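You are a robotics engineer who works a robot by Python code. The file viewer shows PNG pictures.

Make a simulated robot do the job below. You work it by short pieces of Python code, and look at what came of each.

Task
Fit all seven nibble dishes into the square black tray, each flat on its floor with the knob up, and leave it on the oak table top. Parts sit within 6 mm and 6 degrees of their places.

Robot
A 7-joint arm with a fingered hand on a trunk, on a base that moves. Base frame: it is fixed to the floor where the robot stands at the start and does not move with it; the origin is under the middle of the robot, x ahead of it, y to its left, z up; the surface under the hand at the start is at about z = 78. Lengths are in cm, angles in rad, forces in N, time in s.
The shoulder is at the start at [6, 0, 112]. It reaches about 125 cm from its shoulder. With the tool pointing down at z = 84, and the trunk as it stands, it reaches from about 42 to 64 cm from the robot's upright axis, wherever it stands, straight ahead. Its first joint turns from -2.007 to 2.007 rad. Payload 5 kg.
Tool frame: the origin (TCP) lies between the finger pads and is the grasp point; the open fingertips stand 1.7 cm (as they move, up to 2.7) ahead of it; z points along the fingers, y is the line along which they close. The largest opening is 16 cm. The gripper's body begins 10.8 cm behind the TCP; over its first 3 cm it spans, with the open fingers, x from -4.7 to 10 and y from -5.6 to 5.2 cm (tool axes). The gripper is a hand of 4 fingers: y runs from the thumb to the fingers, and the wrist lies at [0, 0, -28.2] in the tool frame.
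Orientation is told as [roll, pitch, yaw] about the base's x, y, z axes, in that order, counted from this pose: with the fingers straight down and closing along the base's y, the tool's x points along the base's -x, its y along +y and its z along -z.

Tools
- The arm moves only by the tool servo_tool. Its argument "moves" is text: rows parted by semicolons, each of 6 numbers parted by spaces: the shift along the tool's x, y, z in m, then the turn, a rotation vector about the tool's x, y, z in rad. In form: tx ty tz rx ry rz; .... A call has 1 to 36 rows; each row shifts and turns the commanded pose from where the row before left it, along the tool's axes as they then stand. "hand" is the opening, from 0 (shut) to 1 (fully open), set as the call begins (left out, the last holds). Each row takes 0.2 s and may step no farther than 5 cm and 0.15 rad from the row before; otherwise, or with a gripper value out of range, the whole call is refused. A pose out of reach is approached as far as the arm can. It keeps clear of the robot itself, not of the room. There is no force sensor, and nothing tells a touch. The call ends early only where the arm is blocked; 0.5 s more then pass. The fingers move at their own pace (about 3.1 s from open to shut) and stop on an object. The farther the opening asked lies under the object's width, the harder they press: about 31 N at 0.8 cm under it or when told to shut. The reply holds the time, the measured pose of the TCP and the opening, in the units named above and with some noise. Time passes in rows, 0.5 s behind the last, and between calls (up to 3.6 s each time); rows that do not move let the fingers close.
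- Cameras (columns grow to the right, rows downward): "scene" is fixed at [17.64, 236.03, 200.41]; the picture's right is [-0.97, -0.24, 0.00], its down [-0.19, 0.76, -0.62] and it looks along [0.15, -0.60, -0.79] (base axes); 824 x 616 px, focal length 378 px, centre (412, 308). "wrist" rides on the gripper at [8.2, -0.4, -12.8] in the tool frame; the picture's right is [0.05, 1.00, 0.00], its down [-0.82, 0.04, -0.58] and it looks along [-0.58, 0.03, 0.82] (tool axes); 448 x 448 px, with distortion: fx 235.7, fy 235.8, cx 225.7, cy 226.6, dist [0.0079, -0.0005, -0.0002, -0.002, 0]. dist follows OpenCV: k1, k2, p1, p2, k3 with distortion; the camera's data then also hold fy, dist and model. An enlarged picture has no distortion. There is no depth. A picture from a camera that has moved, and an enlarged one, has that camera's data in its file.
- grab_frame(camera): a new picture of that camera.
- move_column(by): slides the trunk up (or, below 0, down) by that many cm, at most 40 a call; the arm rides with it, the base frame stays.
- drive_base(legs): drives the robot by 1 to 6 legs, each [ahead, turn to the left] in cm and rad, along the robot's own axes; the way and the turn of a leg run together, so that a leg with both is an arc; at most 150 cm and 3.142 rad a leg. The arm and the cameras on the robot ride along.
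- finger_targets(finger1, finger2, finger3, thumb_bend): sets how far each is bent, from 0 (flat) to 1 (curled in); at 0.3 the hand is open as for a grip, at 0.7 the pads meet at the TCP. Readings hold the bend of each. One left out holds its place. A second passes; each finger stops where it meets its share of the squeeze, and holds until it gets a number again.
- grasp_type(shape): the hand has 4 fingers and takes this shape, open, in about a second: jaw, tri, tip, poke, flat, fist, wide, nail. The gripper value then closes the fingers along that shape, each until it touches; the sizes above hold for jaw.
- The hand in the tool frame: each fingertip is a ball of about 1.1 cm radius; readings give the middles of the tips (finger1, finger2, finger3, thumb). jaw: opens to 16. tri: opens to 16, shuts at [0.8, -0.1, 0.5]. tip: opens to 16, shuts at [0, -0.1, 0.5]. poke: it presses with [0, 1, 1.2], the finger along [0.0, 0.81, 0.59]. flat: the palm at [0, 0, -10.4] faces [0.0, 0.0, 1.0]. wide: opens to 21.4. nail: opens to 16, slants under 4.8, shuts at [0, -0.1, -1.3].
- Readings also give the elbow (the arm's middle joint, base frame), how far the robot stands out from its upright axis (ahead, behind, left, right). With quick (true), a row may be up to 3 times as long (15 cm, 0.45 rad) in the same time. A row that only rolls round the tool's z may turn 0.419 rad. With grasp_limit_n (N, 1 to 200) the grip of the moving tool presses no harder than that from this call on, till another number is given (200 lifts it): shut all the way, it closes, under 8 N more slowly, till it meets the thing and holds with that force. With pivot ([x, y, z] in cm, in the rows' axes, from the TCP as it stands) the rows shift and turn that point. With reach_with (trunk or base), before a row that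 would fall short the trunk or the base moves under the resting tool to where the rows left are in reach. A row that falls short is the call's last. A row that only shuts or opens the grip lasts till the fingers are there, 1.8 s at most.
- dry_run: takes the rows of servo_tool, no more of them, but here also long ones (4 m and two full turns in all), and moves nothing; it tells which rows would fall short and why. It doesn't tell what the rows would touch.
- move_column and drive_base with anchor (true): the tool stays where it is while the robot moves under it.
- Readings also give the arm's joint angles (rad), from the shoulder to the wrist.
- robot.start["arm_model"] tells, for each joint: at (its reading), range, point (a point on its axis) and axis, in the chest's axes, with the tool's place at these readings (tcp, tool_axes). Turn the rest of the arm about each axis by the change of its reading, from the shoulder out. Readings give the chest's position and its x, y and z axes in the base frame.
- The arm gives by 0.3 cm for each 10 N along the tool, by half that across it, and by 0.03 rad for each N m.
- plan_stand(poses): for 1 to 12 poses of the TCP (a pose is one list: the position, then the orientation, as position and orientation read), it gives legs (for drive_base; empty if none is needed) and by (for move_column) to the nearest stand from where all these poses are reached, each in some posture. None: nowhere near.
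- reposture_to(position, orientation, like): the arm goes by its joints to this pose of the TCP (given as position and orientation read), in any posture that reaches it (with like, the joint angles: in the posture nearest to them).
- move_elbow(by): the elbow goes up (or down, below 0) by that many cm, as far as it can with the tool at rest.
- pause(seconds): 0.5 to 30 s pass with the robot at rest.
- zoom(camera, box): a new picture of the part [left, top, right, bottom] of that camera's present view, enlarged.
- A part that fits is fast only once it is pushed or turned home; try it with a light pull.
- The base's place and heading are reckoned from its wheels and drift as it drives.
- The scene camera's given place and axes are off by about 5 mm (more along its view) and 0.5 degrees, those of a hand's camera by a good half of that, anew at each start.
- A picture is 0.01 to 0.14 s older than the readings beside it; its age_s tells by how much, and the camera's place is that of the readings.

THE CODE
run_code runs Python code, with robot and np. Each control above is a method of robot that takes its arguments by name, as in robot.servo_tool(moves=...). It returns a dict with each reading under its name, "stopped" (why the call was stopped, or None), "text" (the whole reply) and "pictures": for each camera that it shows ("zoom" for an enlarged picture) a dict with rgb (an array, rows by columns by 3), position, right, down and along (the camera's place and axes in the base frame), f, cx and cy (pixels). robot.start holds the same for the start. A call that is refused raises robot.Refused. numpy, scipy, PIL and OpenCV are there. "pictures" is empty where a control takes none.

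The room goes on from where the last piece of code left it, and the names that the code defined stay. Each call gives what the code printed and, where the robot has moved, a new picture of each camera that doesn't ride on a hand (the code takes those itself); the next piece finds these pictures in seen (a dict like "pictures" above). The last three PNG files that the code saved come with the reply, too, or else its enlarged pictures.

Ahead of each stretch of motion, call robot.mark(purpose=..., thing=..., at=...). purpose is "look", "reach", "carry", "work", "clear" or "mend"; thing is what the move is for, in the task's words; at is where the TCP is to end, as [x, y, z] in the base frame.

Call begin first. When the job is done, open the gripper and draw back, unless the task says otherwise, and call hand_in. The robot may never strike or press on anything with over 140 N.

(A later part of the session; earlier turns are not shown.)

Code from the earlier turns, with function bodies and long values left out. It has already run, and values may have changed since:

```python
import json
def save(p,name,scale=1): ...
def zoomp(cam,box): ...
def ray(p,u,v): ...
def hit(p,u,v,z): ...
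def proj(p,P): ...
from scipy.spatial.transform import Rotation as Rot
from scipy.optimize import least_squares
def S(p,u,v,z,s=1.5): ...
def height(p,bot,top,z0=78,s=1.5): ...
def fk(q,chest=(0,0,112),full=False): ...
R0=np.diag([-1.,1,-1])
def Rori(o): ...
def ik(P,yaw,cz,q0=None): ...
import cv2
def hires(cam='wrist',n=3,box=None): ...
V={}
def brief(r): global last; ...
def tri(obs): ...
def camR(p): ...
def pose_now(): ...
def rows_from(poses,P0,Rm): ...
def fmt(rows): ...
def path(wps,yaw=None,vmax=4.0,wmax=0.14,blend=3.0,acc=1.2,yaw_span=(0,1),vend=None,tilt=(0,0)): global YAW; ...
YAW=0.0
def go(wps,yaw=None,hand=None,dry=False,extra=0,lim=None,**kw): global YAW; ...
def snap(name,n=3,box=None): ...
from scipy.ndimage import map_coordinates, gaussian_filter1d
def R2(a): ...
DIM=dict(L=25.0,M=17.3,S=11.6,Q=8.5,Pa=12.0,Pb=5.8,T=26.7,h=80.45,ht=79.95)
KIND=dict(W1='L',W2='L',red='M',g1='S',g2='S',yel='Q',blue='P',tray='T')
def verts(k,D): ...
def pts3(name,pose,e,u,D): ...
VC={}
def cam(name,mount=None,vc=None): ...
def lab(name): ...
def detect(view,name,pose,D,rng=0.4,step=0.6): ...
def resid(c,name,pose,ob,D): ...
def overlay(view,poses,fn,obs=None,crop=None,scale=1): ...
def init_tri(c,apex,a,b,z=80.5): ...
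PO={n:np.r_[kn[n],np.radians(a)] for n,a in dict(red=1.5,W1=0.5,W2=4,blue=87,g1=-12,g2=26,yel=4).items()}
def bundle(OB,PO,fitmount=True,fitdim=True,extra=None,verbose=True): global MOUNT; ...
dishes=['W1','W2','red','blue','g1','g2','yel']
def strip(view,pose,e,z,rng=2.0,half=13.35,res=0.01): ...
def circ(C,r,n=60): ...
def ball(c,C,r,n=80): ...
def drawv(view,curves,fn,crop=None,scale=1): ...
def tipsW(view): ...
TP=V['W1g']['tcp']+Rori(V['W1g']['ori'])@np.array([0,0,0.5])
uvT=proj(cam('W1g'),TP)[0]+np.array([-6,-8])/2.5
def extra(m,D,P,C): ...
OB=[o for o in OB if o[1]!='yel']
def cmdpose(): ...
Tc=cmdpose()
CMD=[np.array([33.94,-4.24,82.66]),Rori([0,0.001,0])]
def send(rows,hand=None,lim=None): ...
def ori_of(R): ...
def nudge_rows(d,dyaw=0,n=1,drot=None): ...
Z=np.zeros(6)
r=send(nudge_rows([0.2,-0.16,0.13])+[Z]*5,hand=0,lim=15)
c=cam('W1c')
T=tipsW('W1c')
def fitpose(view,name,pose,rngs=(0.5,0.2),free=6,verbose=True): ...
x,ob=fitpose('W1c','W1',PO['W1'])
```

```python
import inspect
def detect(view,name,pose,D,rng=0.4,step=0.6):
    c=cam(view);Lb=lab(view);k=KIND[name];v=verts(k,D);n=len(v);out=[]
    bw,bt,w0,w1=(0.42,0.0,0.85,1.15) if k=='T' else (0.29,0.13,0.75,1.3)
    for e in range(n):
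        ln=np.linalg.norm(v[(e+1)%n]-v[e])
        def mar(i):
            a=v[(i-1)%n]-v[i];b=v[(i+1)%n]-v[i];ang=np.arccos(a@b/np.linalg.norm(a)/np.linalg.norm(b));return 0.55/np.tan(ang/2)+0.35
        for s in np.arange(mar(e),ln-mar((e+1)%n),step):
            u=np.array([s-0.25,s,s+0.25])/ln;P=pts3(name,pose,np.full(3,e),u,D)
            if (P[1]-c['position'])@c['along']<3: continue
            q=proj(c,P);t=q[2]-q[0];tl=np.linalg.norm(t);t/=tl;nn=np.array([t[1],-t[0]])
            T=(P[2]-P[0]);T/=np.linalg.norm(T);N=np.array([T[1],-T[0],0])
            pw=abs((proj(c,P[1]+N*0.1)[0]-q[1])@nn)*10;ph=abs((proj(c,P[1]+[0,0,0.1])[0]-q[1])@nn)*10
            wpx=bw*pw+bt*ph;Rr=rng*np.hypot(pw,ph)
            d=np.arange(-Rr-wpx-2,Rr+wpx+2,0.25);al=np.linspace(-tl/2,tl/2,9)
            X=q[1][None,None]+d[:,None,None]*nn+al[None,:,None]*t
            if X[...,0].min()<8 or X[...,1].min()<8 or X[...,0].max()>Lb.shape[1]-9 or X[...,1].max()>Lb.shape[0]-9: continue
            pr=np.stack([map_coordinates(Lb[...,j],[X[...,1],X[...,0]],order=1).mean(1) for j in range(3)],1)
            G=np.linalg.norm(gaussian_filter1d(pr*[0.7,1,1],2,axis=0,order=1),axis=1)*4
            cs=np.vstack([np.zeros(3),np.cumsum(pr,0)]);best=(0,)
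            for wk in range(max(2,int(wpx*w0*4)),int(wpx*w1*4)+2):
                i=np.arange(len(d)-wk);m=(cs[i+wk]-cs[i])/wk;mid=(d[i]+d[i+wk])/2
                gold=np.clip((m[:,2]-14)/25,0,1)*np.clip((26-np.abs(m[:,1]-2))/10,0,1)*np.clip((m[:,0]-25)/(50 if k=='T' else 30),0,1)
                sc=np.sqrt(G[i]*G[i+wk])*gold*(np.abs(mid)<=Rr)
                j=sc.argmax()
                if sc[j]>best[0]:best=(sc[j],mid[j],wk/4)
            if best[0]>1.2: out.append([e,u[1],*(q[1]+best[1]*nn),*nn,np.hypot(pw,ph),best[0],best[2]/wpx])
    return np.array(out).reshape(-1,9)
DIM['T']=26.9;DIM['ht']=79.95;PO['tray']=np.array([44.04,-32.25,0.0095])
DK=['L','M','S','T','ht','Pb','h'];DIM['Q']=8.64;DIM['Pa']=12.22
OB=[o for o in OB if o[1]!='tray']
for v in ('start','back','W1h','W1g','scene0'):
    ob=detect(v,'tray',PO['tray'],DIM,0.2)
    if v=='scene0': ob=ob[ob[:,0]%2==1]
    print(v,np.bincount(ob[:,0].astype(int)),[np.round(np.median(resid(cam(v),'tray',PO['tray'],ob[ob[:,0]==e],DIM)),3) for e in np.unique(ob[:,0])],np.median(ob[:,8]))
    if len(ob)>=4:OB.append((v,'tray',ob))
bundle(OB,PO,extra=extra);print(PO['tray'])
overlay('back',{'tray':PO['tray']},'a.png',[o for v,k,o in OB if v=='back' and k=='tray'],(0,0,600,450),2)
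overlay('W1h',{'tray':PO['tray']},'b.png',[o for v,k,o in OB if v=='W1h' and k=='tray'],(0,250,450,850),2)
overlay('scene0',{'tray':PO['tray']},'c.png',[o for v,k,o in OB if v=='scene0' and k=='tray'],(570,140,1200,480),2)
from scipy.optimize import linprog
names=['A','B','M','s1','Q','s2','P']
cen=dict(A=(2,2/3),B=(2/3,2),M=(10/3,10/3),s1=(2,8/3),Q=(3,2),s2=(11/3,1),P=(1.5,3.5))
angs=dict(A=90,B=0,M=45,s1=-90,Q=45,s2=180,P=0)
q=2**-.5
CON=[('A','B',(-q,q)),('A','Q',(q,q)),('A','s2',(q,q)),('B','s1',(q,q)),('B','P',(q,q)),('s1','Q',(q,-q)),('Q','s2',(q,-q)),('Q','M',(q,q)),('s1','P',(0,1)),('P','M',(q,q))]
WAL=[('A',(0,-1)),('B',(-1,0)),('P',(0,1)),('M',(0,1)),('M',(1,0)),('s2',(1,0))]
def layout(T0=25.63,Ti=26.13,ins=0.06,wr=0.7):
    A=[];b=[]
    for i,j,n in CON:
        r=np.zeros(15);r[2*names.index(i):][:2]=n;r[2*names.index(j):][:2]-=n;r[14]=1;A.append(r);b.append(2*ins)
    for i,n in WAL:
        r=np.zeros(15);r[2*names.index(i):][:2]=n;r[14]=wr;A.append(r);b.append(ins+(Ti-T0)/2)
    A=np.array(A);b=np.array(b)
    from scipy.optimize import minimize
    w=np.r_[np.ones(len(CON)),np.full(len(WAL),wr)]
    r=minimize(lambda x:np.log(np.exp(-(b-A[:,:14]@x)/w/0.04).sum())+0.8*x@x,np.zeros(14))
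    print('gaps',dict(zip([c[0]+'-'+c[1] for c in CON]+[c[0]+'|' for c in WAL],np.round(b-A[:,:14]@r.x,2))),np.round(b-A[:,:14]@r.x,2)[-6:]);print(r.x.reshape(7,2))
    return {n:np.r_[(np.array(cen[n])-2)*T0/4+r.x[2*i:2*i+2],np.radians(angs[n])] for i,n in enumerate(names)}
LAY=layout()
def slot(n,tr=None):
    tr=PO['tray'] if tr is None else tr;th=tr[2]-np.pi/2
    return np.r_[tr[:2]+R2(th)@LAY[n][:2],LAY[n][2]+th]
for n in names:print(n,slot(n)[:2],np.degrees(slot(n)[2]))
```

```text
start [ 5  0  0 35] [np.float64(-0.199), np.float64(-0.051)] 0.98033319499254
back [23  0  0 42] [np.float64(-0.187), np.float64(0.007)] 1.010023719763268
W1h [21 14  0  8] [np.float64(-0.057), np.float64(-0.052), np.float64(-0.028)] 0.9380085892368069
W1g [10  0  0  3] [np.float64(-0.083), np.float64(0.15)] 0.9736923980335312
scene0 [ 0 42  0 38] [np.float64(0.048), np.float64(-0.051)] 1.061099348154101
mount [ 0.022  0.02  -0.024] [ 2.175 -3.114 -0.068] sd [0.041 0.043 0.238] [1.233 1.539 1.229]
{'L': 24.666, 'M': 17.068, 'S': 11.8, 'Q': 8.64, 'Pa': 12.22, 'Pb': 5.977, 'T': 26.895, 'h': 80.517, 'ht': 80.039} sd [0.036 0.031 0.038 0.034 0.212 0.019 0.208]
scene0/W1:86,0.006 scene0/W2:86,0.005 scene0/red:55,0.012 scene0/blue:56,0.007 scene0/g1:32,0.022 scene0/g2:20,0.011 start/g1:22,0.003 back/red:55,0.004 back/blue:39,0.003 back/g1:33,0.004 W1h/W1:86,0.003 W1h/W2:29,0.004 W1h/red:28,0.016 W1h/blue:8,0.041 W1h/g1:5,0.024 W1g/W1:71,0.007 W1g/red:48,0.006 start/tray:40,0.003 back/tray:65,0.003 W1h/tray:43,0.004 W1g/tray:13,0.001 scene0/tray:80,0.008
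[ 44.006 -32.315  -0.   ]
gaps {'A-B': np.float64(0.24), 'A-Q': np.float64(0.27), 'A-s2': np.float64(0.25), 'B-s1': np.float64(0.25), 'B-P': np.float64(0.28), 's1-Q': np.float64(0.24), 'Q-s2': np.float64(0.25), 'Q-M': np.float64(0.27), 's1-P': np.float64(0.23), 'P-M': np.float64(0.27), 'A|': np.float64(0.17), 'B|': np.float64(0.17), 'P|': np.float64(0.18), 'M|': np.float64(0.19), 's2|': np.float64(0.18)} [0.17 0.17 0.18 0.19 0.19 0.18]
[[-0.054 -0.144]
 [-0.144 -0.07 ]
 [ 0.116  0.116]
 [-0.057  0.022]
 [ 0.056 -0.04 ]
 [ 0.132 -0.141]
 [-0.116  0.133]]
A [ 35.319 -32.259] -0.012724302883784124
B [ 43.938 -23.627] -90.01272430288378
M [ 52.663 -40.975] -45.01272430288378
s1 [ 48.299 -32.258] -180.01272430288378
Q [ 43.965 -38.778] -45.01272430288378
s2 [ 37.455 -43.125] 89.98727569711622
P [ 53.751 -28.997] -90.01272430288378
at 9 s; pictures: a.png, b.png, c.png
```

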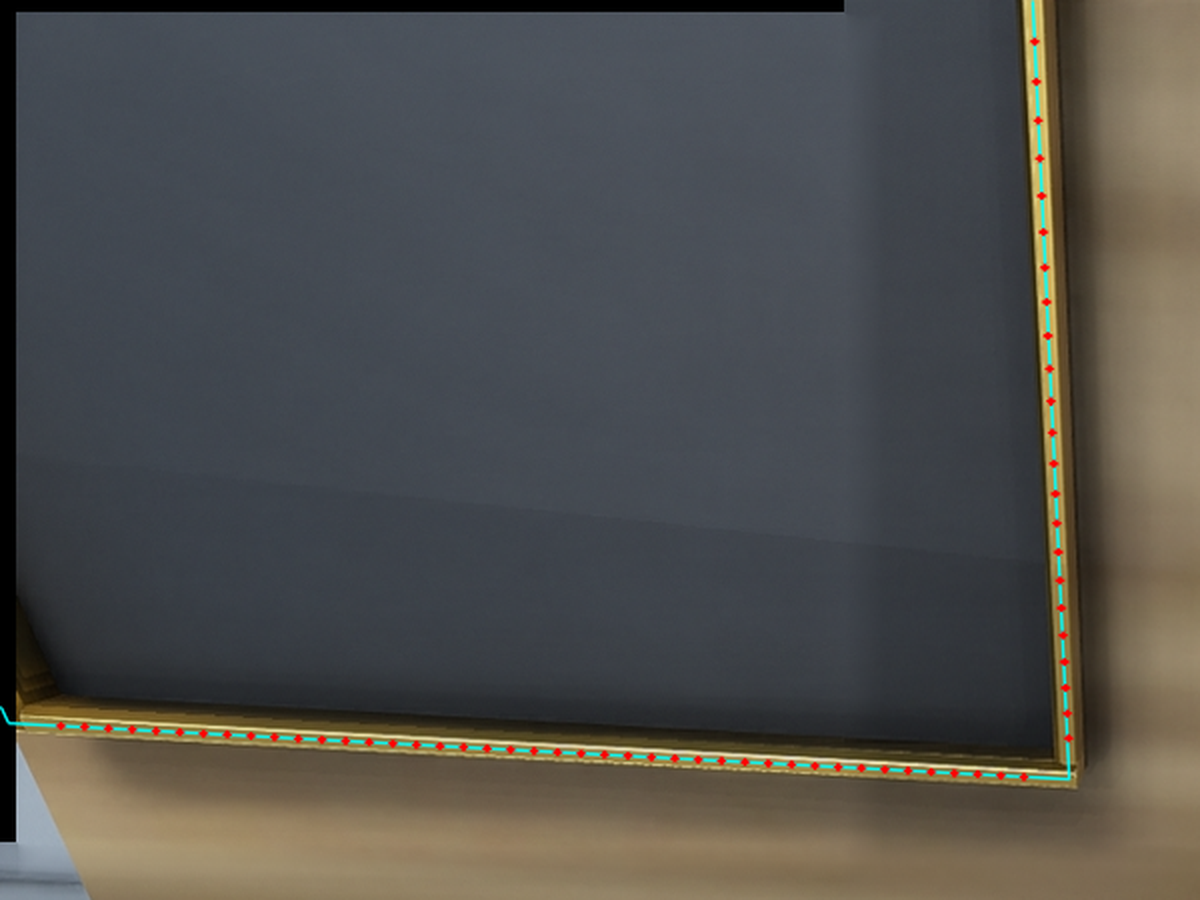

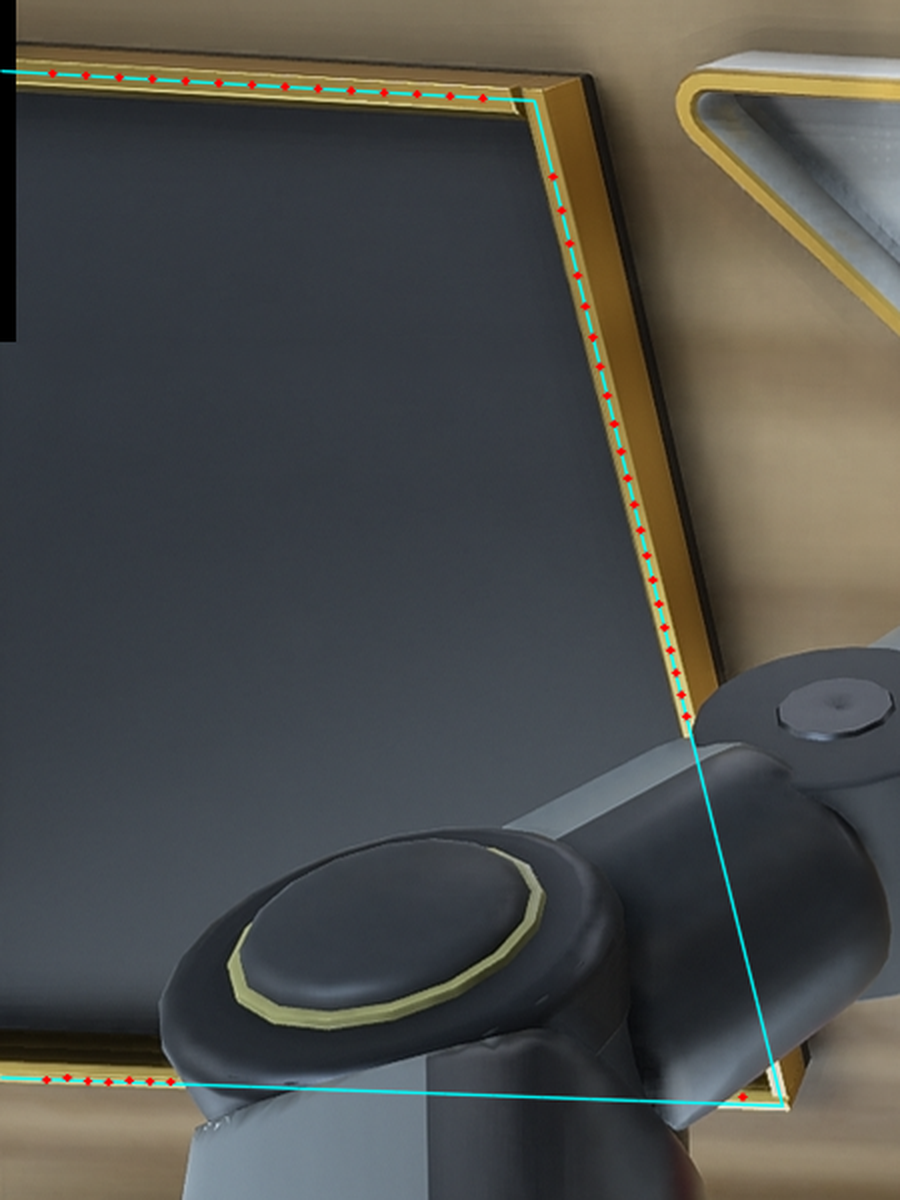

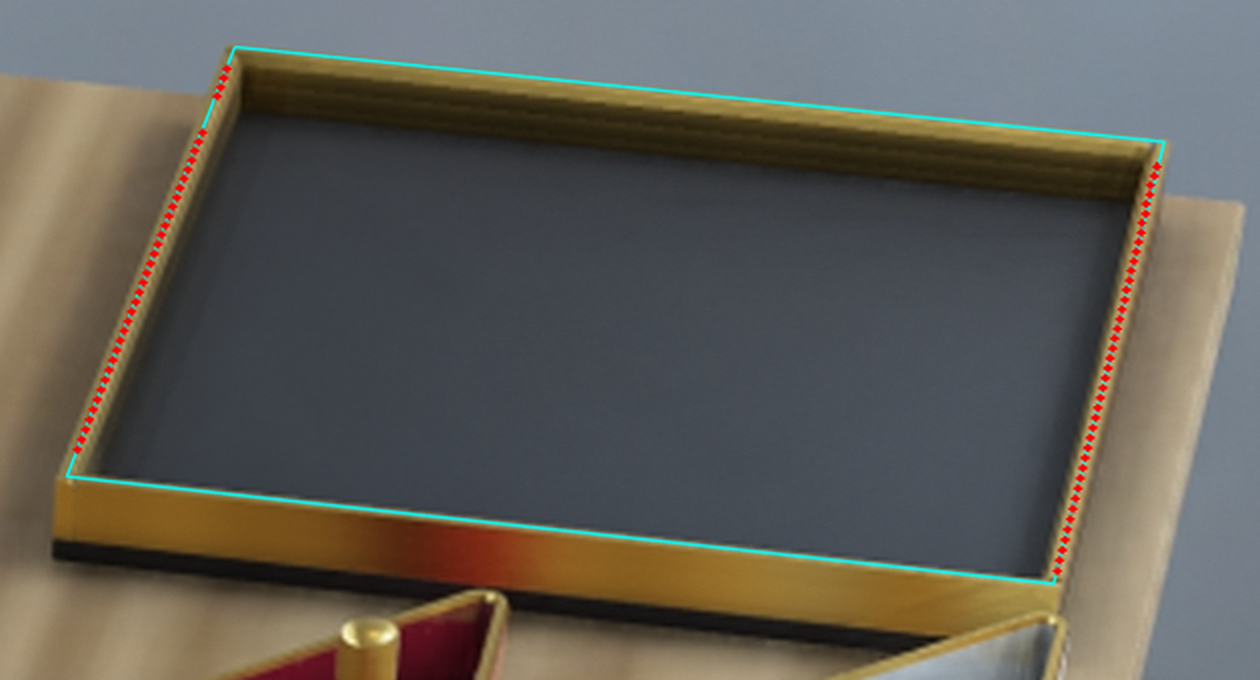

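```python
def path(wps,yaw=None,vmax=4.0,wmax=0.14,blend=3.0,acc=1.2,yaw_span=(0,1),vend=None,tilt=(0,0)):
    P0,Rm=CMD
    pts=[P0]+[np.array(w,float) for w in wps]
    dense=[pts[0]]
    for i in range(1,len(pts)):
        if i<len(pts)-1:
            a,b,c=pts[i-1],pts[i],pts[i+1]
            bl=blend[i-1] if isinstance(blend,list) else blend
            b1,b2=bl if isinstance(bl,tuple) else (bl,bl)
            la=np.linalg.norm(b-dense[-1]);lc=np.linalg.norm(c-b)
            d1=min(b1,la);d2=min(b2,lc*(0.5 if i<len(pts)-2 else 1))
            s=b+(a-b)/np.linalg.norm(a-b)*d1;e=b+(c-b)/lc*d2
            dense+=list(np.linspace(dense[-1],s,30)[1:])
            dense+=[(1-t)**2*s+2*t*(1-t)*b+t*t*e for t in np.linspace(0,1,30)[1:]]
        else: dense+=list(np.linspace(dense[-1],pts[i],30)[1:])
    dense=np.array(dense);s=np.r_[0,np.cumsum(np.linalg.norm(np.diff(dense,axis=0),axis=1))]+np.arange(len(dense))*1e-9;L=s[-1]
    o=ori_of(Rm);y0=o[2]+2*np.pi*np.round((YAW-o[2])/(2*np.pi))
    y1=y0 if yaw is None else yaw
    a,b=yaw_span
    if a>=1: a=a/L
    if b<0: b=1+b/L
    ss=np.linspace(0,L,600);u=np.clip((ss/L-a)/(b-a),0,1)
    k=0.15;g=np.where(u<k,u*u/(2*k),np.where(u>1-k,(1-k)-(1-u)**2/(2*k),u-k/2))/(1-k)
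    yy=y0+(y1-y0)*g
    v=np.minimum(vmax,np.minimum(np.sqrt(2*acc*ss+0.1),np.sqrt(2*(acc if vend is None else vend)*(L-ss)+0.05)))
    dt=np.maximum(np.diff(ss)/v[1:],np.abs(np.diff(yy))/wmax);T=np.r_[0,np.cumsum(dt)]
    n=max(1,int(np.ceil(T[-1])));poses=[]
    for t in np.linspace(0,T[-1],n+1)[1:]:
        si=np.interp(t,T,ss);f=t/T[-1]
        poses.append((np.array([np.interp(si,s,dense[:,j]) for j in range(3)]),Rori([o[0]*(1-f)+tilt[0]*f,o[1]*(1-f)+tilt[1]*f,np.interp(t,T,yy)])))
    return rows_from(poses,P0,Rm),y1,poses
def go(wps,yaw=None,hand=None,dry=False,extra=0,pre=0,lim=None,**kw):
    global YAW
    rows,y1,poses=path(wps,yaw,**kw)
    rows=[Z]*pre+rows+[Z]*extra
    t=robot.dry_run(moves=fmt(rows[:36]))['text']
    if dry:
        print(len(rows),t);print(np.array([np.r_[P,np.degrees(ori_of(R)[2])] for P,R in poses]).round(1));return poses
    assert len(rows)<=36,len(rows)
    assert t.startswith('every row'),t
    r=send(rows,hand,lim);YAW=y1;return r
s=slot('A');P=CMD[0].copy()
off=P[:2]-PO['W1'][:2]
tgt=np.r_[s[:2]+off,P[2]+2.8]
robot.mark(purpose='carry',thing='large white nibble dish',at=[float(tgt[0]),float(tgt[1]),83.3])
r=go([P+[0,0,4.6],np.r_[tgt[:2],P[2]+4.6],tgt],yaw=s[2]-PO['W1'][2],vmax=3,acc=0.6,vend=0.4,blend=[(2.5,4),(4,1.8)],extra=1)
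p=snap('W1t')
x,ob=fitpose('W1t','W1',np.r_[s,2.8,0,0])
xt,obt=fitpose('W1t','tray',PO['tray'],free=3)
xt2,obt2=fitpose('W1t','tray',PO['tray'],free=6)
overlay('W1t',{'W1':x,'tray':xt},'a.png',[ob,obt])
```

```text
{'stopped': None, 'time_s': 13.0, 'position': [35.38, -32.28, 85.59], 'orientation': [0.0, 0.0, 0.0], 'width': 1.11, 'fingertips': [[3.05, 9.7, 0.46], [-0.01, 1.28, 0.57], [-2.97, 9.85, 0.45], [0.04, -1.98, 0.24]], 'joint angles': [0.787, 0.501, 0.117, 2.213, -0.133, 0.433, -2.135], 'robot x, y, heading': [-10.14, 0.01, 0.001], 'chest position': [-9.77, -0.16, 111.97]}
cmd [ 35.366 -32.324  85.59 ] [0.    0.    0.001] err [0.014 0.044 0.   ]
W1t W1 xy [ 35.33  -32.667] deg -0.20 dz 2.456 tilt [ 1.105 -2.742] n [17 36 16] med 0.002 sd [0.005 0.016 0.001 0.009 0.001 0.003]
W1t tray xy [ 44.173 -32.364] deg -0.02 dz 0.000 tilt [0. 0.] n [ 7 42 12 31] med 0.006 sd [0.002 0.008 0.   ]
W1t tray xy [ 44.198 -32.538] deg 0.29 dz -0.139 tilt [-0.012  1.709] n [ 6 42 11 35] med 0.004 sd [0.003 0.012 0.    0.007 0.001 0.001]
at 13 s; pictures: scene, a.png
```

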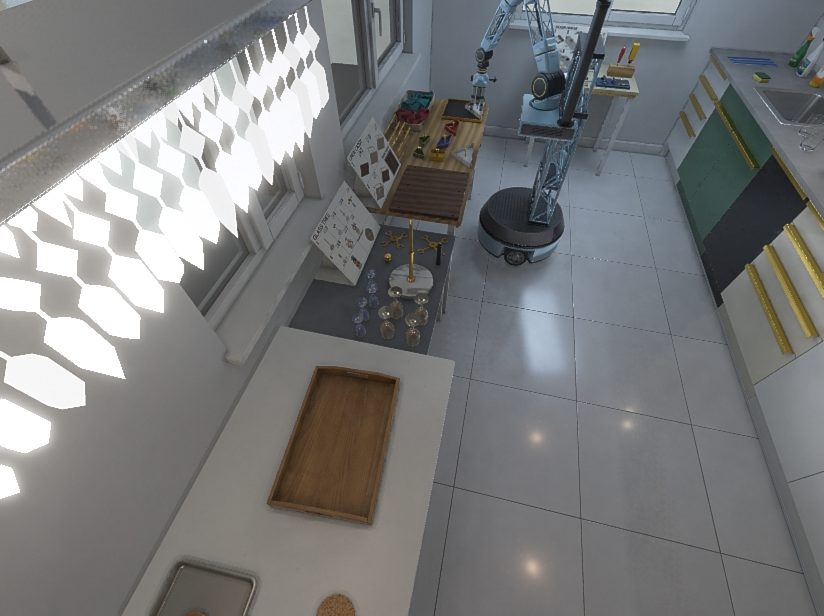

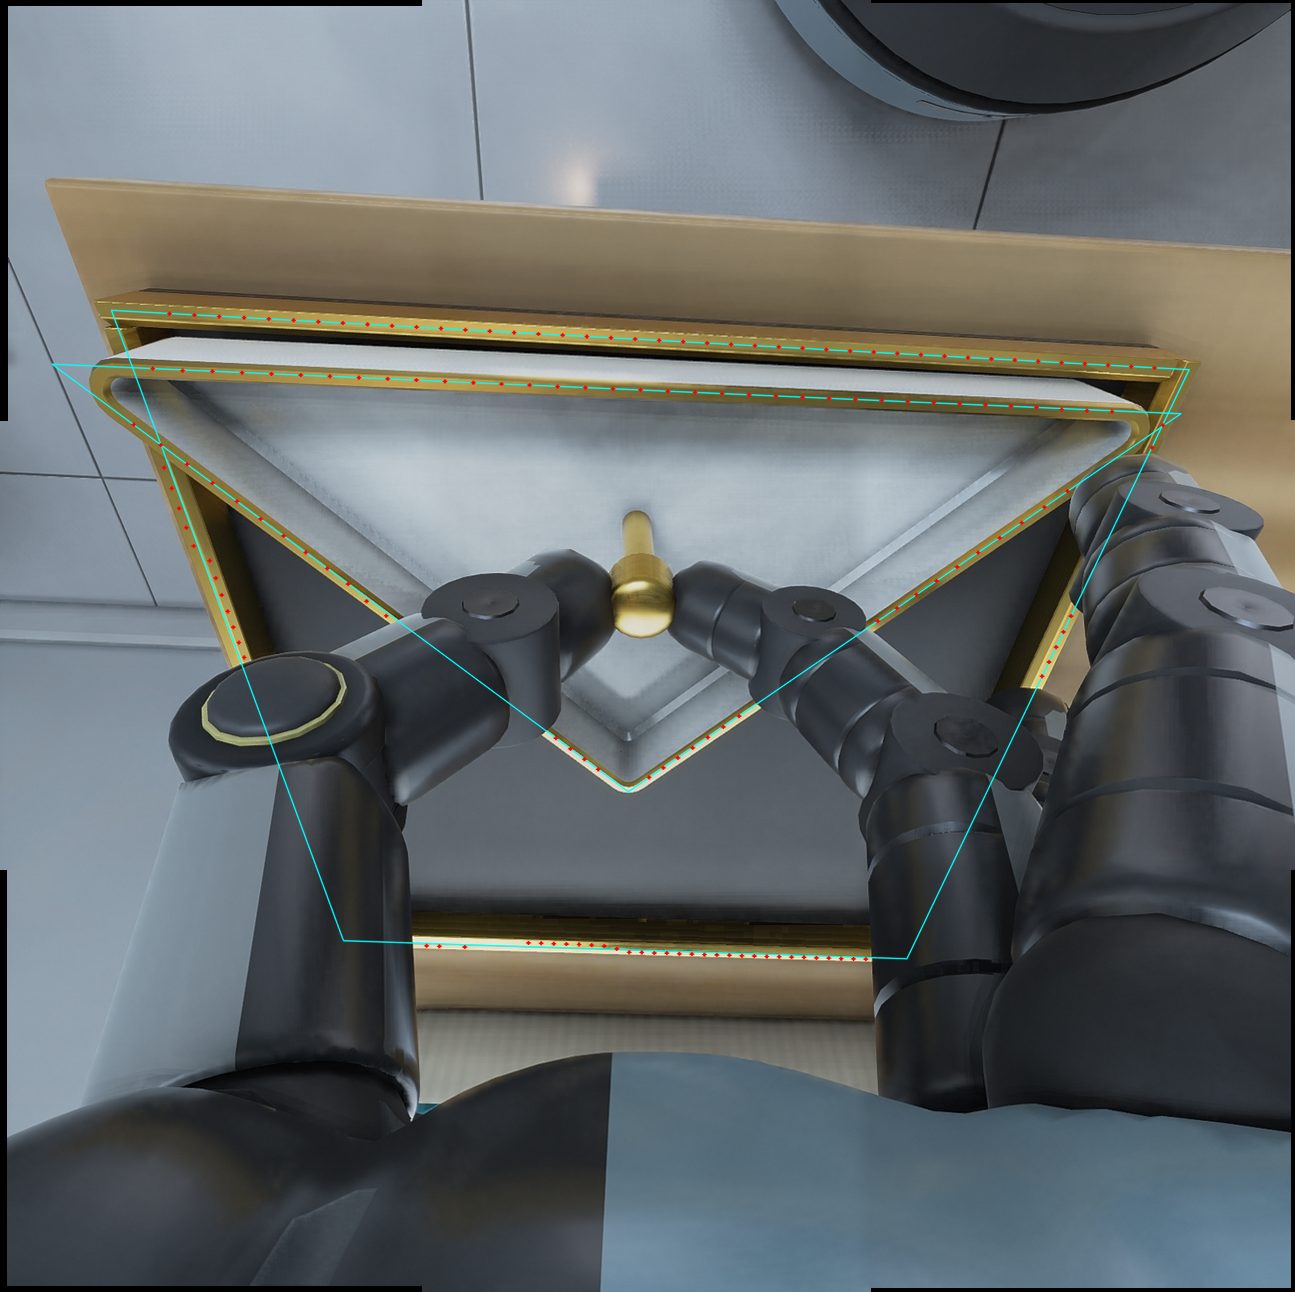

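```python
print(last['text'])
a=zoomp('wrist',[180,160,270,250]);b=zoomp('wrist',[15,85,115,185]);c_=zoomp('wrist',[335,105,435,205])
im=np.hstack([cv2.resize(q['rgb'],(700,700),interpolation=cv2.INTER_CUBIC) for q in (b,c_)]);save(dict(rgb=im),'b.png');save(a,'a.png',2)
V['sW1t']=hires('scene',1,[435,85,505,137]);save(V['sW1t'],'c.png',1.5)
```

```text
time_s: 13.0
position: [35.38, -32.28, 85.59]
orientation: [0.0, 0.0, 0.0]
width: 1.11
shape: tip
bend: [0.24, 0.69, 0.24, 0.66]
fingertips: [[3.05, 9.7, 0.46], [-0.01, 1.28, 0.57], [-2.97, 9.85, 0.45], [0.04, -1.98, 0.24]]
joint angles: [0.787, 0.501, 0.117, 2.213, -0.133, 0.433, -2.135]
elbow: [16.19, -19.27, 153.46]
joints allow a turn about the tool's z of: [6.283, -1.745]
trunk travel left (down, up): [-47.5, 51.5]
robot x, y, heading: [-10.14, 0.01, 0.001]
stands out: [52.1, 31.0, 35.0, 39.8]
chest position: [-9.77, -0.16, 111.97]
chest axes: [[1.0, -0.0001, -0.0001], [0.0001, 1.0, 0.0001], [0.0001, -0.0001, 1.0]]
at 13 s; pictures: b.png, a.png, c.png
```

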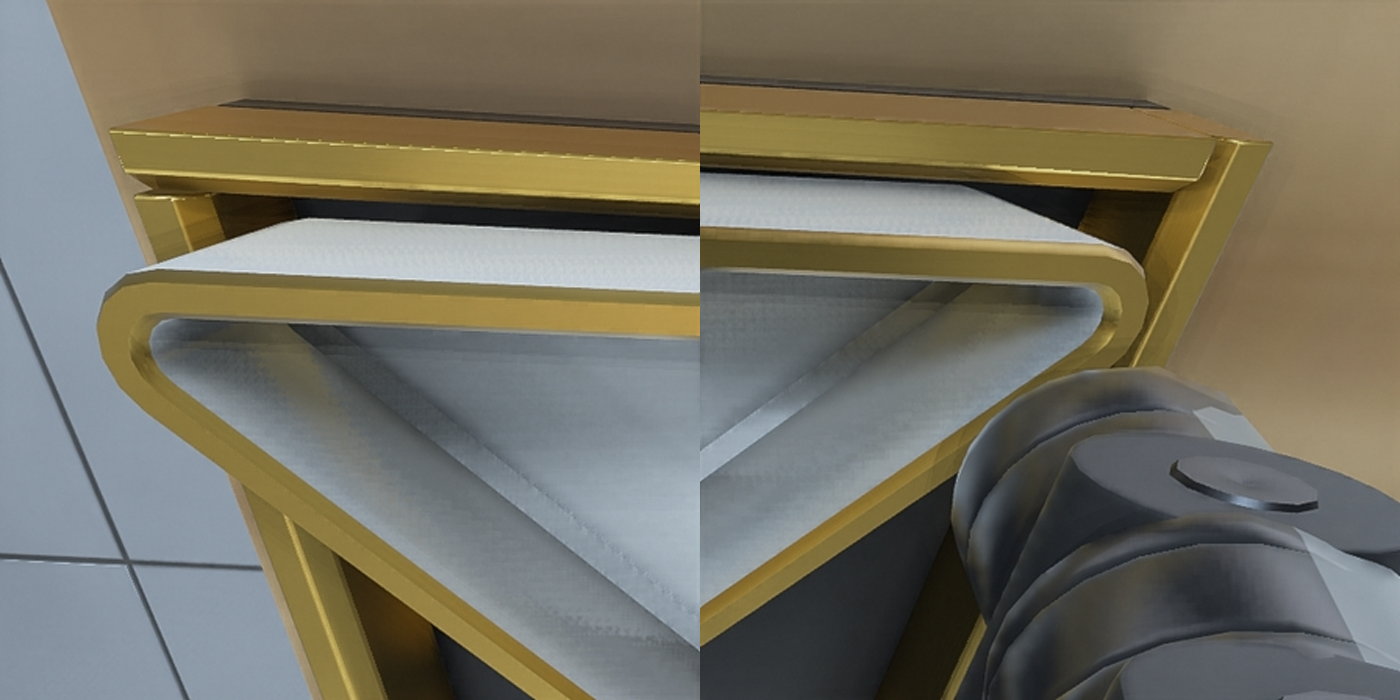

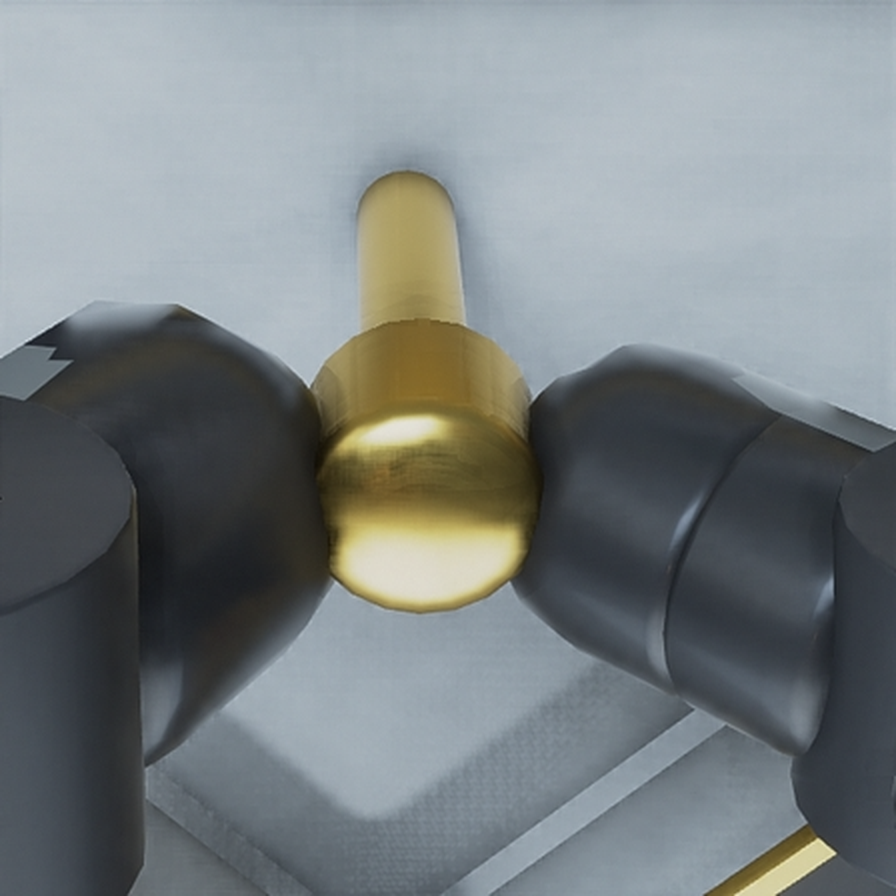

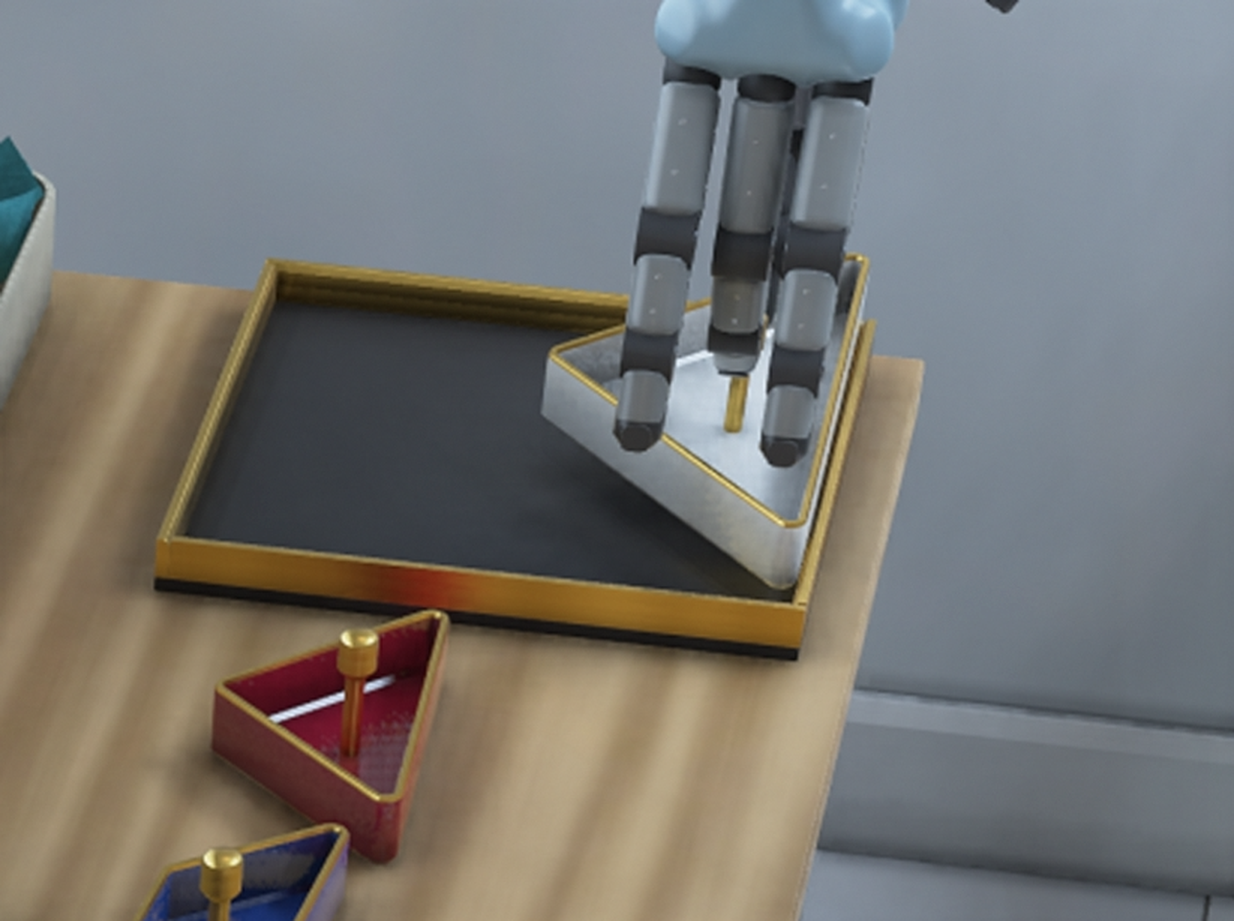

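```python
from scipy.signal import find_peaks
def prof(view,e,s0,s1,pose=None,half=13.45,z=None,rng=2.5):
    pose=PO['tray'] if pose is None else pose;z=DIM['ht'] if z is None else z
    im,d,s=strip(view,pose,e,z,rng,half)
    m=(s>s0)&(s<s1);pr=cv2.cvtColor(im[:,m].astype(np.float32).mean(1,keepdims=True)/255,cv2.COLOR_RGB2Lab)[:,0]
    G=np.linalg.norm(gaussian_filter1d(pr,1.5,axis=0,order=1),axis=1)
    pk,_=find_peaks(G,height=0.6,prominence=0.4)
    c=cam(view);th=pose[2]+np.pi/2*(e+1);N=np.array([np.cos(th),np.sin(th)])
    sl=((c['position'][:2]-pose[:2])@N-half)/(c['position'][2]-z)
    print(view,e,(s0,s1),'slope(out+) %.3f'%sl,[(round(float(d[i]),2),round(float(G[i]),1)) for i in pk])
    return im
ims=[prof('W1t',1,-10,-7),prof('W1t',1,7,10),prof('W1t',2,-7,-3),prof('W1t',0,3,5),prof('W1t',3,-8,-5),prof('W1t',3,5,8)]
prof('W1h',0,5,10);prof('W1h',1,-12,-8);prof('W1g',0,6,10);prof('back',0,-8,-3);prof('back',3,5,10);prof('back',3,-10,-5);prof('start',3,5,10);prof('scene0',2,-5,5,rng=5);prof('scene0',0,-12,-8,rng=5)
save(dict(rgb=np.vstack([cv2.resize(ims[i],None,fx=1,fy=0.6) for i in (0,2,3,4)])),'a.png')
```

```text
W1t 1 (-10, -7) slope(out+) 0.175 [(-1.9, 0.6), (-1.55, 3.3), (-1.5, 3.4), (-1.21, 1.4), (-1.09, 7.6), (-0.66, 1.8), (-0.56, 9.1), (-0.51, 5.4), (-0.37, 5.4), (-0.32, 1.5), (-0.28, 1.1), (-0.16, 0.9), (0.02, 2.4), (0.28, 4.9), (0.36, 2.3), (2.29, 0.9), (2.47, 1.2)]
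W1t 1 (7, 10) slope(out+) 0.175 [(-1.66, 5.6), (-1.36, 3.2), (-1.23, 7.5), (-0.67, 12.7), (-0.5, 2.7), (-0.37, 12.8), (-0.32, 3.3), (-0.25, 1.3), (0.03, 6.4), (0.29, 4.4), (0.37, 3.4), (2.3, 1.9), (2.35, 0.9), (2.46, 2.4)]
W1t 2 (-7, -3) slope(out+) -0.712 [(-1.2, 0.7), (-0.33, 5.4), (-0.04, 2.3), (0.08, 2.3), (0.39, 2.5), (0.52, 2.7), (2.02, 3.0), (2.08, 2.4)]
W1t 0 (3, 5) slope(out+) -0.756 [(-1.48, 1.5), (-0.63, 5.1), (-0.27, 4.0), (-0.19, 0.9), (0.16, 6.2), (1.39, 1.8)]
W1t 3 (-8, -5) slope(out+) -1.643 [(-0.42, 3.9), (0.15, 1.4), (0.26, 1.0), (0.59, 2.5)]
W1t 3 (5, 8) slope(out+) -1.643 [(-2.44, 0.7), (-0.75, 0.7), (-0.53, 1.9), (0.18, 3.2), (0.54, 3.2)]
W1h 0 (5, 10) slope(out+) 0.502 [(-0.21, 4.9), (0.19, 3.4), (0.94, 4.5), (1.17, 2.0)]
W1h 1 (-12, -8) slope(out+) 0.162 [(-0.34, 2.4), (-0.22, 9.6), (-0.15, 4.2), (0.15, 3.3), (0.21, 5.8), (0.43, 3.5), (0.51, 3.0)]
W1g 0 (6, 10) slope(out+) 0.927 [(-0.22, 7.0), (0.2, 6.0), (1.5, 6.8), (1.89, 2.3)]
back 0 (-8, -3) slope(out+) 0.155 [(-0.21, 6.5), (0.18, 4.7), (0.42, 2.4)]
back 3 (5, 10) slope(out+) -0.256 [(-0.75, 1.0), (-0.48, 1.9), (-0.21, 7.3), (-0.12, 4.4), (0.22, 4.2)]
back 3 (-10, -5) slope(out+) -0.256 [(-0.75, 1.1), (-0.46, 2.2), (-0.22, 6.1), (-0.13, 4.6), (0.13, 1.6), (0.22, 4.4)]
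start 3 (5, 10) slope(out+) 0.016 [(-0.37, 1.8), (-0.2, 11.1), (-0.13, 5.0), (0.21, 7.6)]
scene0 2 (-5, 5) slope(out+) -2.344 [(-1.17, 0.9), (0.08, 0.9)]
scene0 0 (-12, -8) slope(out+) 2.121 [(-0.2, 1.3), (3.61, 1.2), (4.7, 0.7)]
at 13 s; pictures: a.png
```

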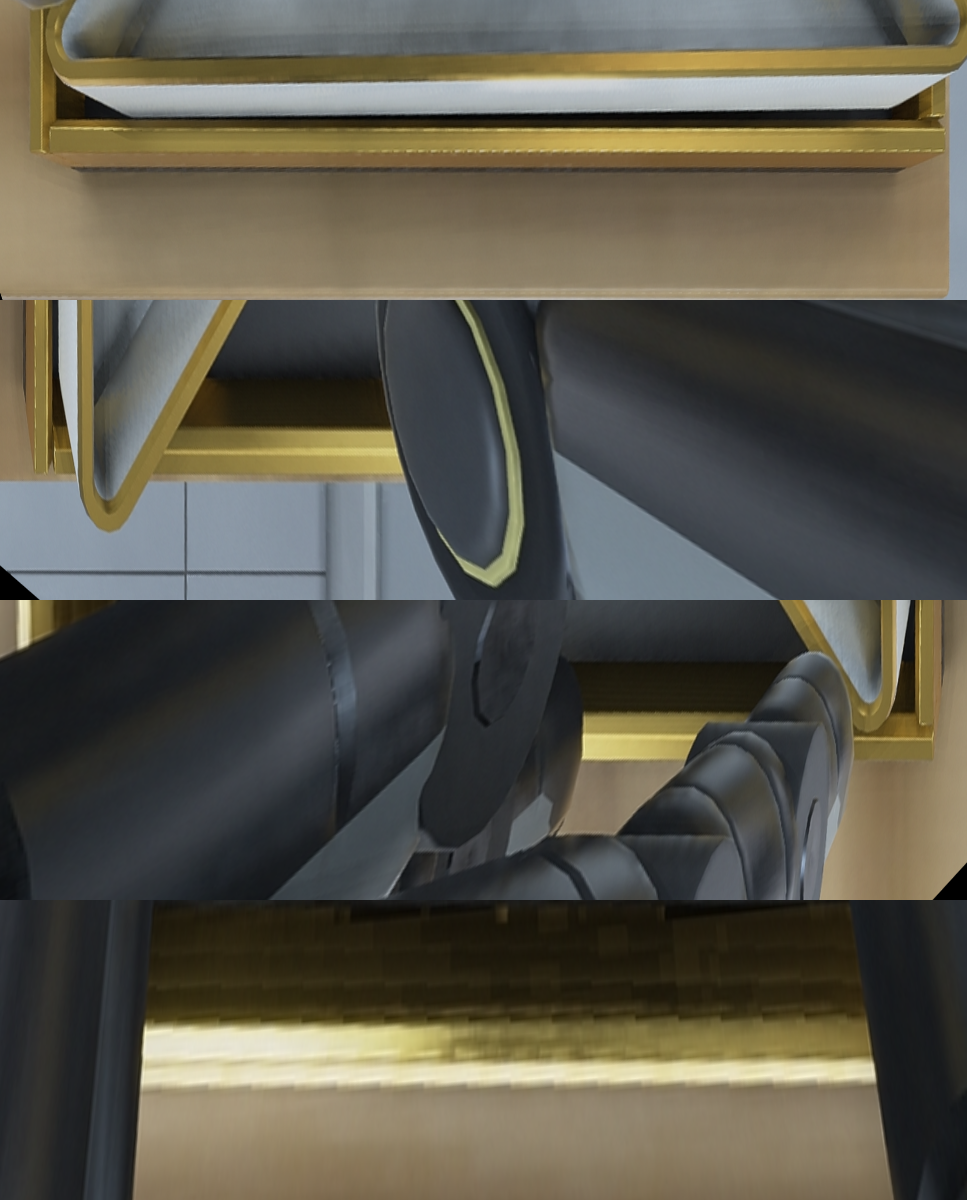

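```python
def detect_tray(view,pose,D,rng=0.35,step=0.8):
    c=cam(view);Lb=lab(view);v=verts('T',D);out=[];ln=D['T']
    for e in range(4):
        for s in np.arange(1.2,ln-1.0,step):
            u=np.array([s-0.4,s,s+0.4])/ln;P=pts3('tray',pose,np.full(3,e),u,D)
            if (P[1]-c['position'])@c['along']<3: continue
            q=proj(c,P);t=q[2]-q[0];tl=np.linalg.norm(t);t/=tl;nn=np.array([t[1],-t[0]])
            T=(P[2]-P[0]);T/=np.linalg.norm(T);N=np.array([T[1],-T[0],0]);zz=np.array([0,0,1.])
            dv=c['position']-P[1];sl=dv@N/dv[2]
            E=[(0.21,0,1.3),(-0.21,0,0.8)]
            if sl<0.35:E.append((-0.37,-0.26,1.0))
            if sl<-0.2:E.append((-0.37,-1.53,0.4))
            if sl>0.1:E+=[(0.21,-1.56,0.6),(0.21,-2.05,0.4)]
            de=[(proj(c,P[1]+a*N+b*zz)[0]-q[1])@nn for a,b,w in E]
            pw=abs(de[0]-de[1])/0.42;ph=abs((proj(c,P[1]+0.1*zz)[0]-q[1])@nn)*10;sc_=np.hypot(pw,ph);Rr=rng*sc_
            d=np.arange(min(de)-Rr-3,max(de)+Rr+3,0.25);al=np.linspace(-tl/2,tl/2,13)
            X=q[1][None,None]+d[:,None,None]*nn+al[None,:,None]*t
            if min(q[1])<15 or q[1][0]>Lb.shape[1]-15 or q[1][1]>Lb.shape[0]-15: continue
            pr=np.stack([map_coordinates(Lb[...,j],[X[...,1],X[...,0]],order=1,mode='nearest').mean(1) for j in range(3)],1)
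            G=np.linalg.norm(gaussian_filter1d(pr*[0.7,1,1],2,axis=0,order=1),axis=1)*4
            sh=np.arange(-Rr,Rr,0.1)
            sc=sum(w*np.sqrt(np.interp(sh+x,d,G)) for x,(a,b,w) in zip(de,E))
            m=np.stack([np.mean([np.interp(sh+f*pw,d,pr[:,j]) for f in (-0.14,0,0.14)],0) for j in range(3)],1)
            gold=np.clip((m[:,2]-14)/20,0,1)*np.clip((22-np.abs(m[:,1]))/10,0,1)*np.clip((m[:,0]-30)/20,0,1)
            sc=sc*gold;j=sc.argmax()
            if sc[j]>3: out.append([e,u[1],*(q[1]+sh[j]*nn),*nn,sc_,sc[j],1])
    return np.array(out).reshape(-1,9)
from matplotlib.path import Path as MPath
def hull_px(c,name,pose):
    k=KIND[name];v=verts(k,DIM);n=len(v);P=pts3(name,np.array(pose),np.arange(n),np.zeros(n),DIM);C=P.mean(0)
    P=C+(P-C)*1.03;P=np.vstack([P+[0,0,0.1],P-[0,0,2.55]])
    if ((P-c['position'])@c['along']).min()<1:return None
    return MPath(cv2.convexHull(proj(c,P).astype(np.float32))[:,0])
def register(view,static,held=None,hpose=None,rngs=(0.4,0.2,0.12),fn='a.png',sig=(0.15,0.003),show=True):
    """fit the view's correction from static things; then the held dish"""
    VC[view]=np.zeros(6);x=None
    if held: x,obh=fitpose(view,held,hpose,verbose=False)
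    for rng in rngs:
        c=cam(view);obs={}
        hp=hull_px(c,held,x) if held else None
        for k in static:
            n=k.split('.')[0]
            ob=detect_tray(view,PO[k],DIM,rng) if n=='tray' else detect(view,n,PO[k],DIM,rng)
            if len(ob) and hp is not None and x[3]>(PO[k][3] if len(PO[k])>3 else 0)+0.4: ob=ob[~hp.contains_points(ob[:,2:4])]
            if len(ob) and n=='tray':
                for k2 in static:
                    if k2!='tray' and len(ob):
                        h2=hull_px(c,k2.split('.')[0],np.r_[PO[k2][:3],(PO[k2][3] if len(PO[k2])>3 else 0),0,0]*1.0)
                        P=pts3('tray',PO['tray'],ob[:,0].astype(int),ob[:,1],DIM)
                        if h2 is not None:
                            far=np.linalg.norm(P[:,:2]-c['position'][:2],axis=1)>0
                            th=PO['tray'][2]+np.pi/2*(ob[:,0]+1);ins=((c['position'][:2]-P[:,:2])*np.c_[np.cos(th),np.sin(th)]).sum(1)<0
                            ob=ob[~(h2.contains_points(ob[:,2:4])&ins)]
            if len(ob)>=3: obs[k]=ob
        def f(y,rob=True):
            cc=cam(view,None,y);r=np.concatenate([resid(cc,k.split('.')[0],PO[k],ob,DIM) for k,ob in obs.items()])/0.025
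            return np.r_[0.5*(np.sign(r)*np.sqrt(np.log1p(r*r)) if rob else r/3),y[:3]/sig[0],y[3:]/sig[1]]
        y=least_squares(lambda y:f(y,False),VC[view],loss='soft_l1',x_scale=[1,1,1,.02,.02,.02]).x
        r=least_squares(f,y,x_scale=[1,1,1,.02,.02,.02]);VC[view]=r.x
        if held: x,obh=fitpose(view,held,x,rngs=(0.3,0.15),verbose=False)
    c=cam(view);sd=np.sqrt(np.diag(np.linalg.pinv(r.jac.T@r.jac)))
    print(view,'corr',r.x[:3],r.x[3:]*1000,'sd',sd[:3],sd[3:]*1000)
    for k,ob in obs.items():
        rs=resid(c,k.split('.')[0],PO[k],ob,DIM);print('  ',k,{int(e):(int((ob[:,0]==e).sum()),round(float(np.median(rs[ob[:,0]==e])),3)) for e in np.unique(ob[:,0])})
    ps={k:PO[k] for k in static};ol=list(obs.values())
    if held: x,obh=fitpose(view,held,x,rngs=(0.15,));ps[held+'.h']=x;ol.append(obh);V[view]['held']=x
    V[view]['obs']=obs
    if show: overlay(view,ps,fn,ol,crop=(0,150,1295,1100))
    return x
x=register('W1t',['tray'],'W1',x)
print(slot('A'))
```

```text
Traceback (most recent call last):
  File "code21", line 28, in <module>
    from matplotlib.path import Path as MPath
ModuleNotFoundError: No module named 'matplotlib'
at 13 s; pictures: none, as the robot has not moved
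```

```python
class MPath:
    def __init__(s,h): s.h=h.astype(np.float32)
    def contains_points(s,Q): return np.array([cv2.pointPolygonTest(s.h,(float(a),float(b)),False)>=0 for a,b in Q],bool)
def hull_px(c,name,pose):
    k=KIND[name];v=verts(k,DIM);n=len(v);P=pts3(name,np.array(pose),np.arange(n),np.zeros(n),DIM);C=P.mean(0)
    P=C+(P-C)*(1+0.12/np.linalg.norm(P-C,axis=1).min()*2);P=np.vstack([P+[0,0,0.1],P-[0,0,2.55]])
    if ((P-c['position'])@c['along']).min()<1:return None
    return MPath(cv2.convexHull(proj(c,P).astype(np.float32))[:,0])
def register(view,static,held=None,hpose=None,rngs=(0.4,0.2,0.12),fn='a.png',sig=(0.15,0.003),show=True):
    VC[view]=np.zeros(6);x=None
    if held: x,obh=fitpose(view,held,hpose,verbose=False)
    for rng in rngs:
        c=cam(view);obs={}
        hp=hull_px(c,held,x) if held else None
        for k in static:
            n=k.split('.')[0]
            ob=detect_tray(view,PO[k],DIM,rng) if n=='tray' else detect(view,n,PO[k],DIM,rng)
            if len(ob) and hp is not None and x[3]>(PO[k][3] if len(PO[k])>3 else 0)+0.4: ob=ob[~hp.contains_points(ob[:,2:4])]
            if len(ob) and n=='tray':
                for k2 in static:
                    if k2!='tray' and len(ob):
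                        h2=hull_px(c,k2.split('.')[0],PO[k2])
                        P=pts3('tray',PO['tray'],ob[:,0].astype(int),ob[:,1],DIM)
                        if h2 is not None:
                            th=PO['tray'][2]+np.pi/2*(ob[:,0]+1);ins=((c['position'][:2]-P[:,:2])*np.c_[np.cos(th),np.sin(th)]).sum(1)<0
                            ob=ob[~(h2.contains_points(ob[:,2:4])&ins)]
            if len(ob)>=3: obs[k]=ob
        def f(y,rob=True):
            cc=cam(view,None,y);r=np.concatenate([resid(cc,k.split('.')[0],PO[k],ob,DIM) for k,ob in obs.items()])/0.025
            return np.r_[0.5*(np.sign(r)*np.sqrt(np.log1p(r*r)) if rob else r/3),y[:3]/sig[0],y[3:]/sig[1]]
        y=least_squares(lambda y:f(y,False),VC[view],loss='soft_l1',x_scale=[1,1,1,.02,.02,.02]).x
        r=least_squares(f,y,x_scale=[1,1,1,.02,.02,.02]);VC[view]=r.x
        if held: x,obh=fitpose(view,held,x,rngs=(0.3,0.15),verbose=False)
    c=cam(view);sd=np.sqrt(np.diag(np.linalg.pinv(r.jac.T@r.jac)))
    print(view,'corr',r.x[:3],r.x[3:]*1000,'sd',sd[:3],sd[3:]*1000)
    for k,ob in obs.items():
        rs=resid(c,k.split('.')[0],PO[k],ob,DIM);print('  ',k,{int(e):(int((ob[:,0]==e).sum()),round(float(np.median(rs[ob[:,0]==e])),3)) for e in np.unique(ob[:,0])})
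    ps={k:PO[k] for k in static};ol=list(obs.values())
    if held: x,obh=fitpose(view,held,x,rngs=(0.15,));ps[held+'.h']=x;ol.append(obh);V[view]['held']=x
    V[view]['obs']=obs
    if show: overlay(view,ps,fn,ol,crop=(0,150,1295,1100))
    return x
x=register('W1t',['tray'],'W1',x)
print(slot('A'))
```

```text
W1t corr [-0.191  0.162  0.022] [ 2.467 -3.351  0.534] sd [0.011 0.059 0.063] [2.296 2.434 1.284]
   tray {0: (4, 0.109), 1: (31, -0.001), 2: (8, 0.008), 3: (19, -0.003)}
W1t W1 xy [ 35.149 -32.497] deg -0.18 dz 2.479 tilt [ 1.291 -2.62 ] n [17 36 16] med 0.001 sd [0.005 0.017 0.001 0.008 0.001 0.003]
[ 35.319 -32.259  -0.   ]
at 13 s; pictures: a.png
```

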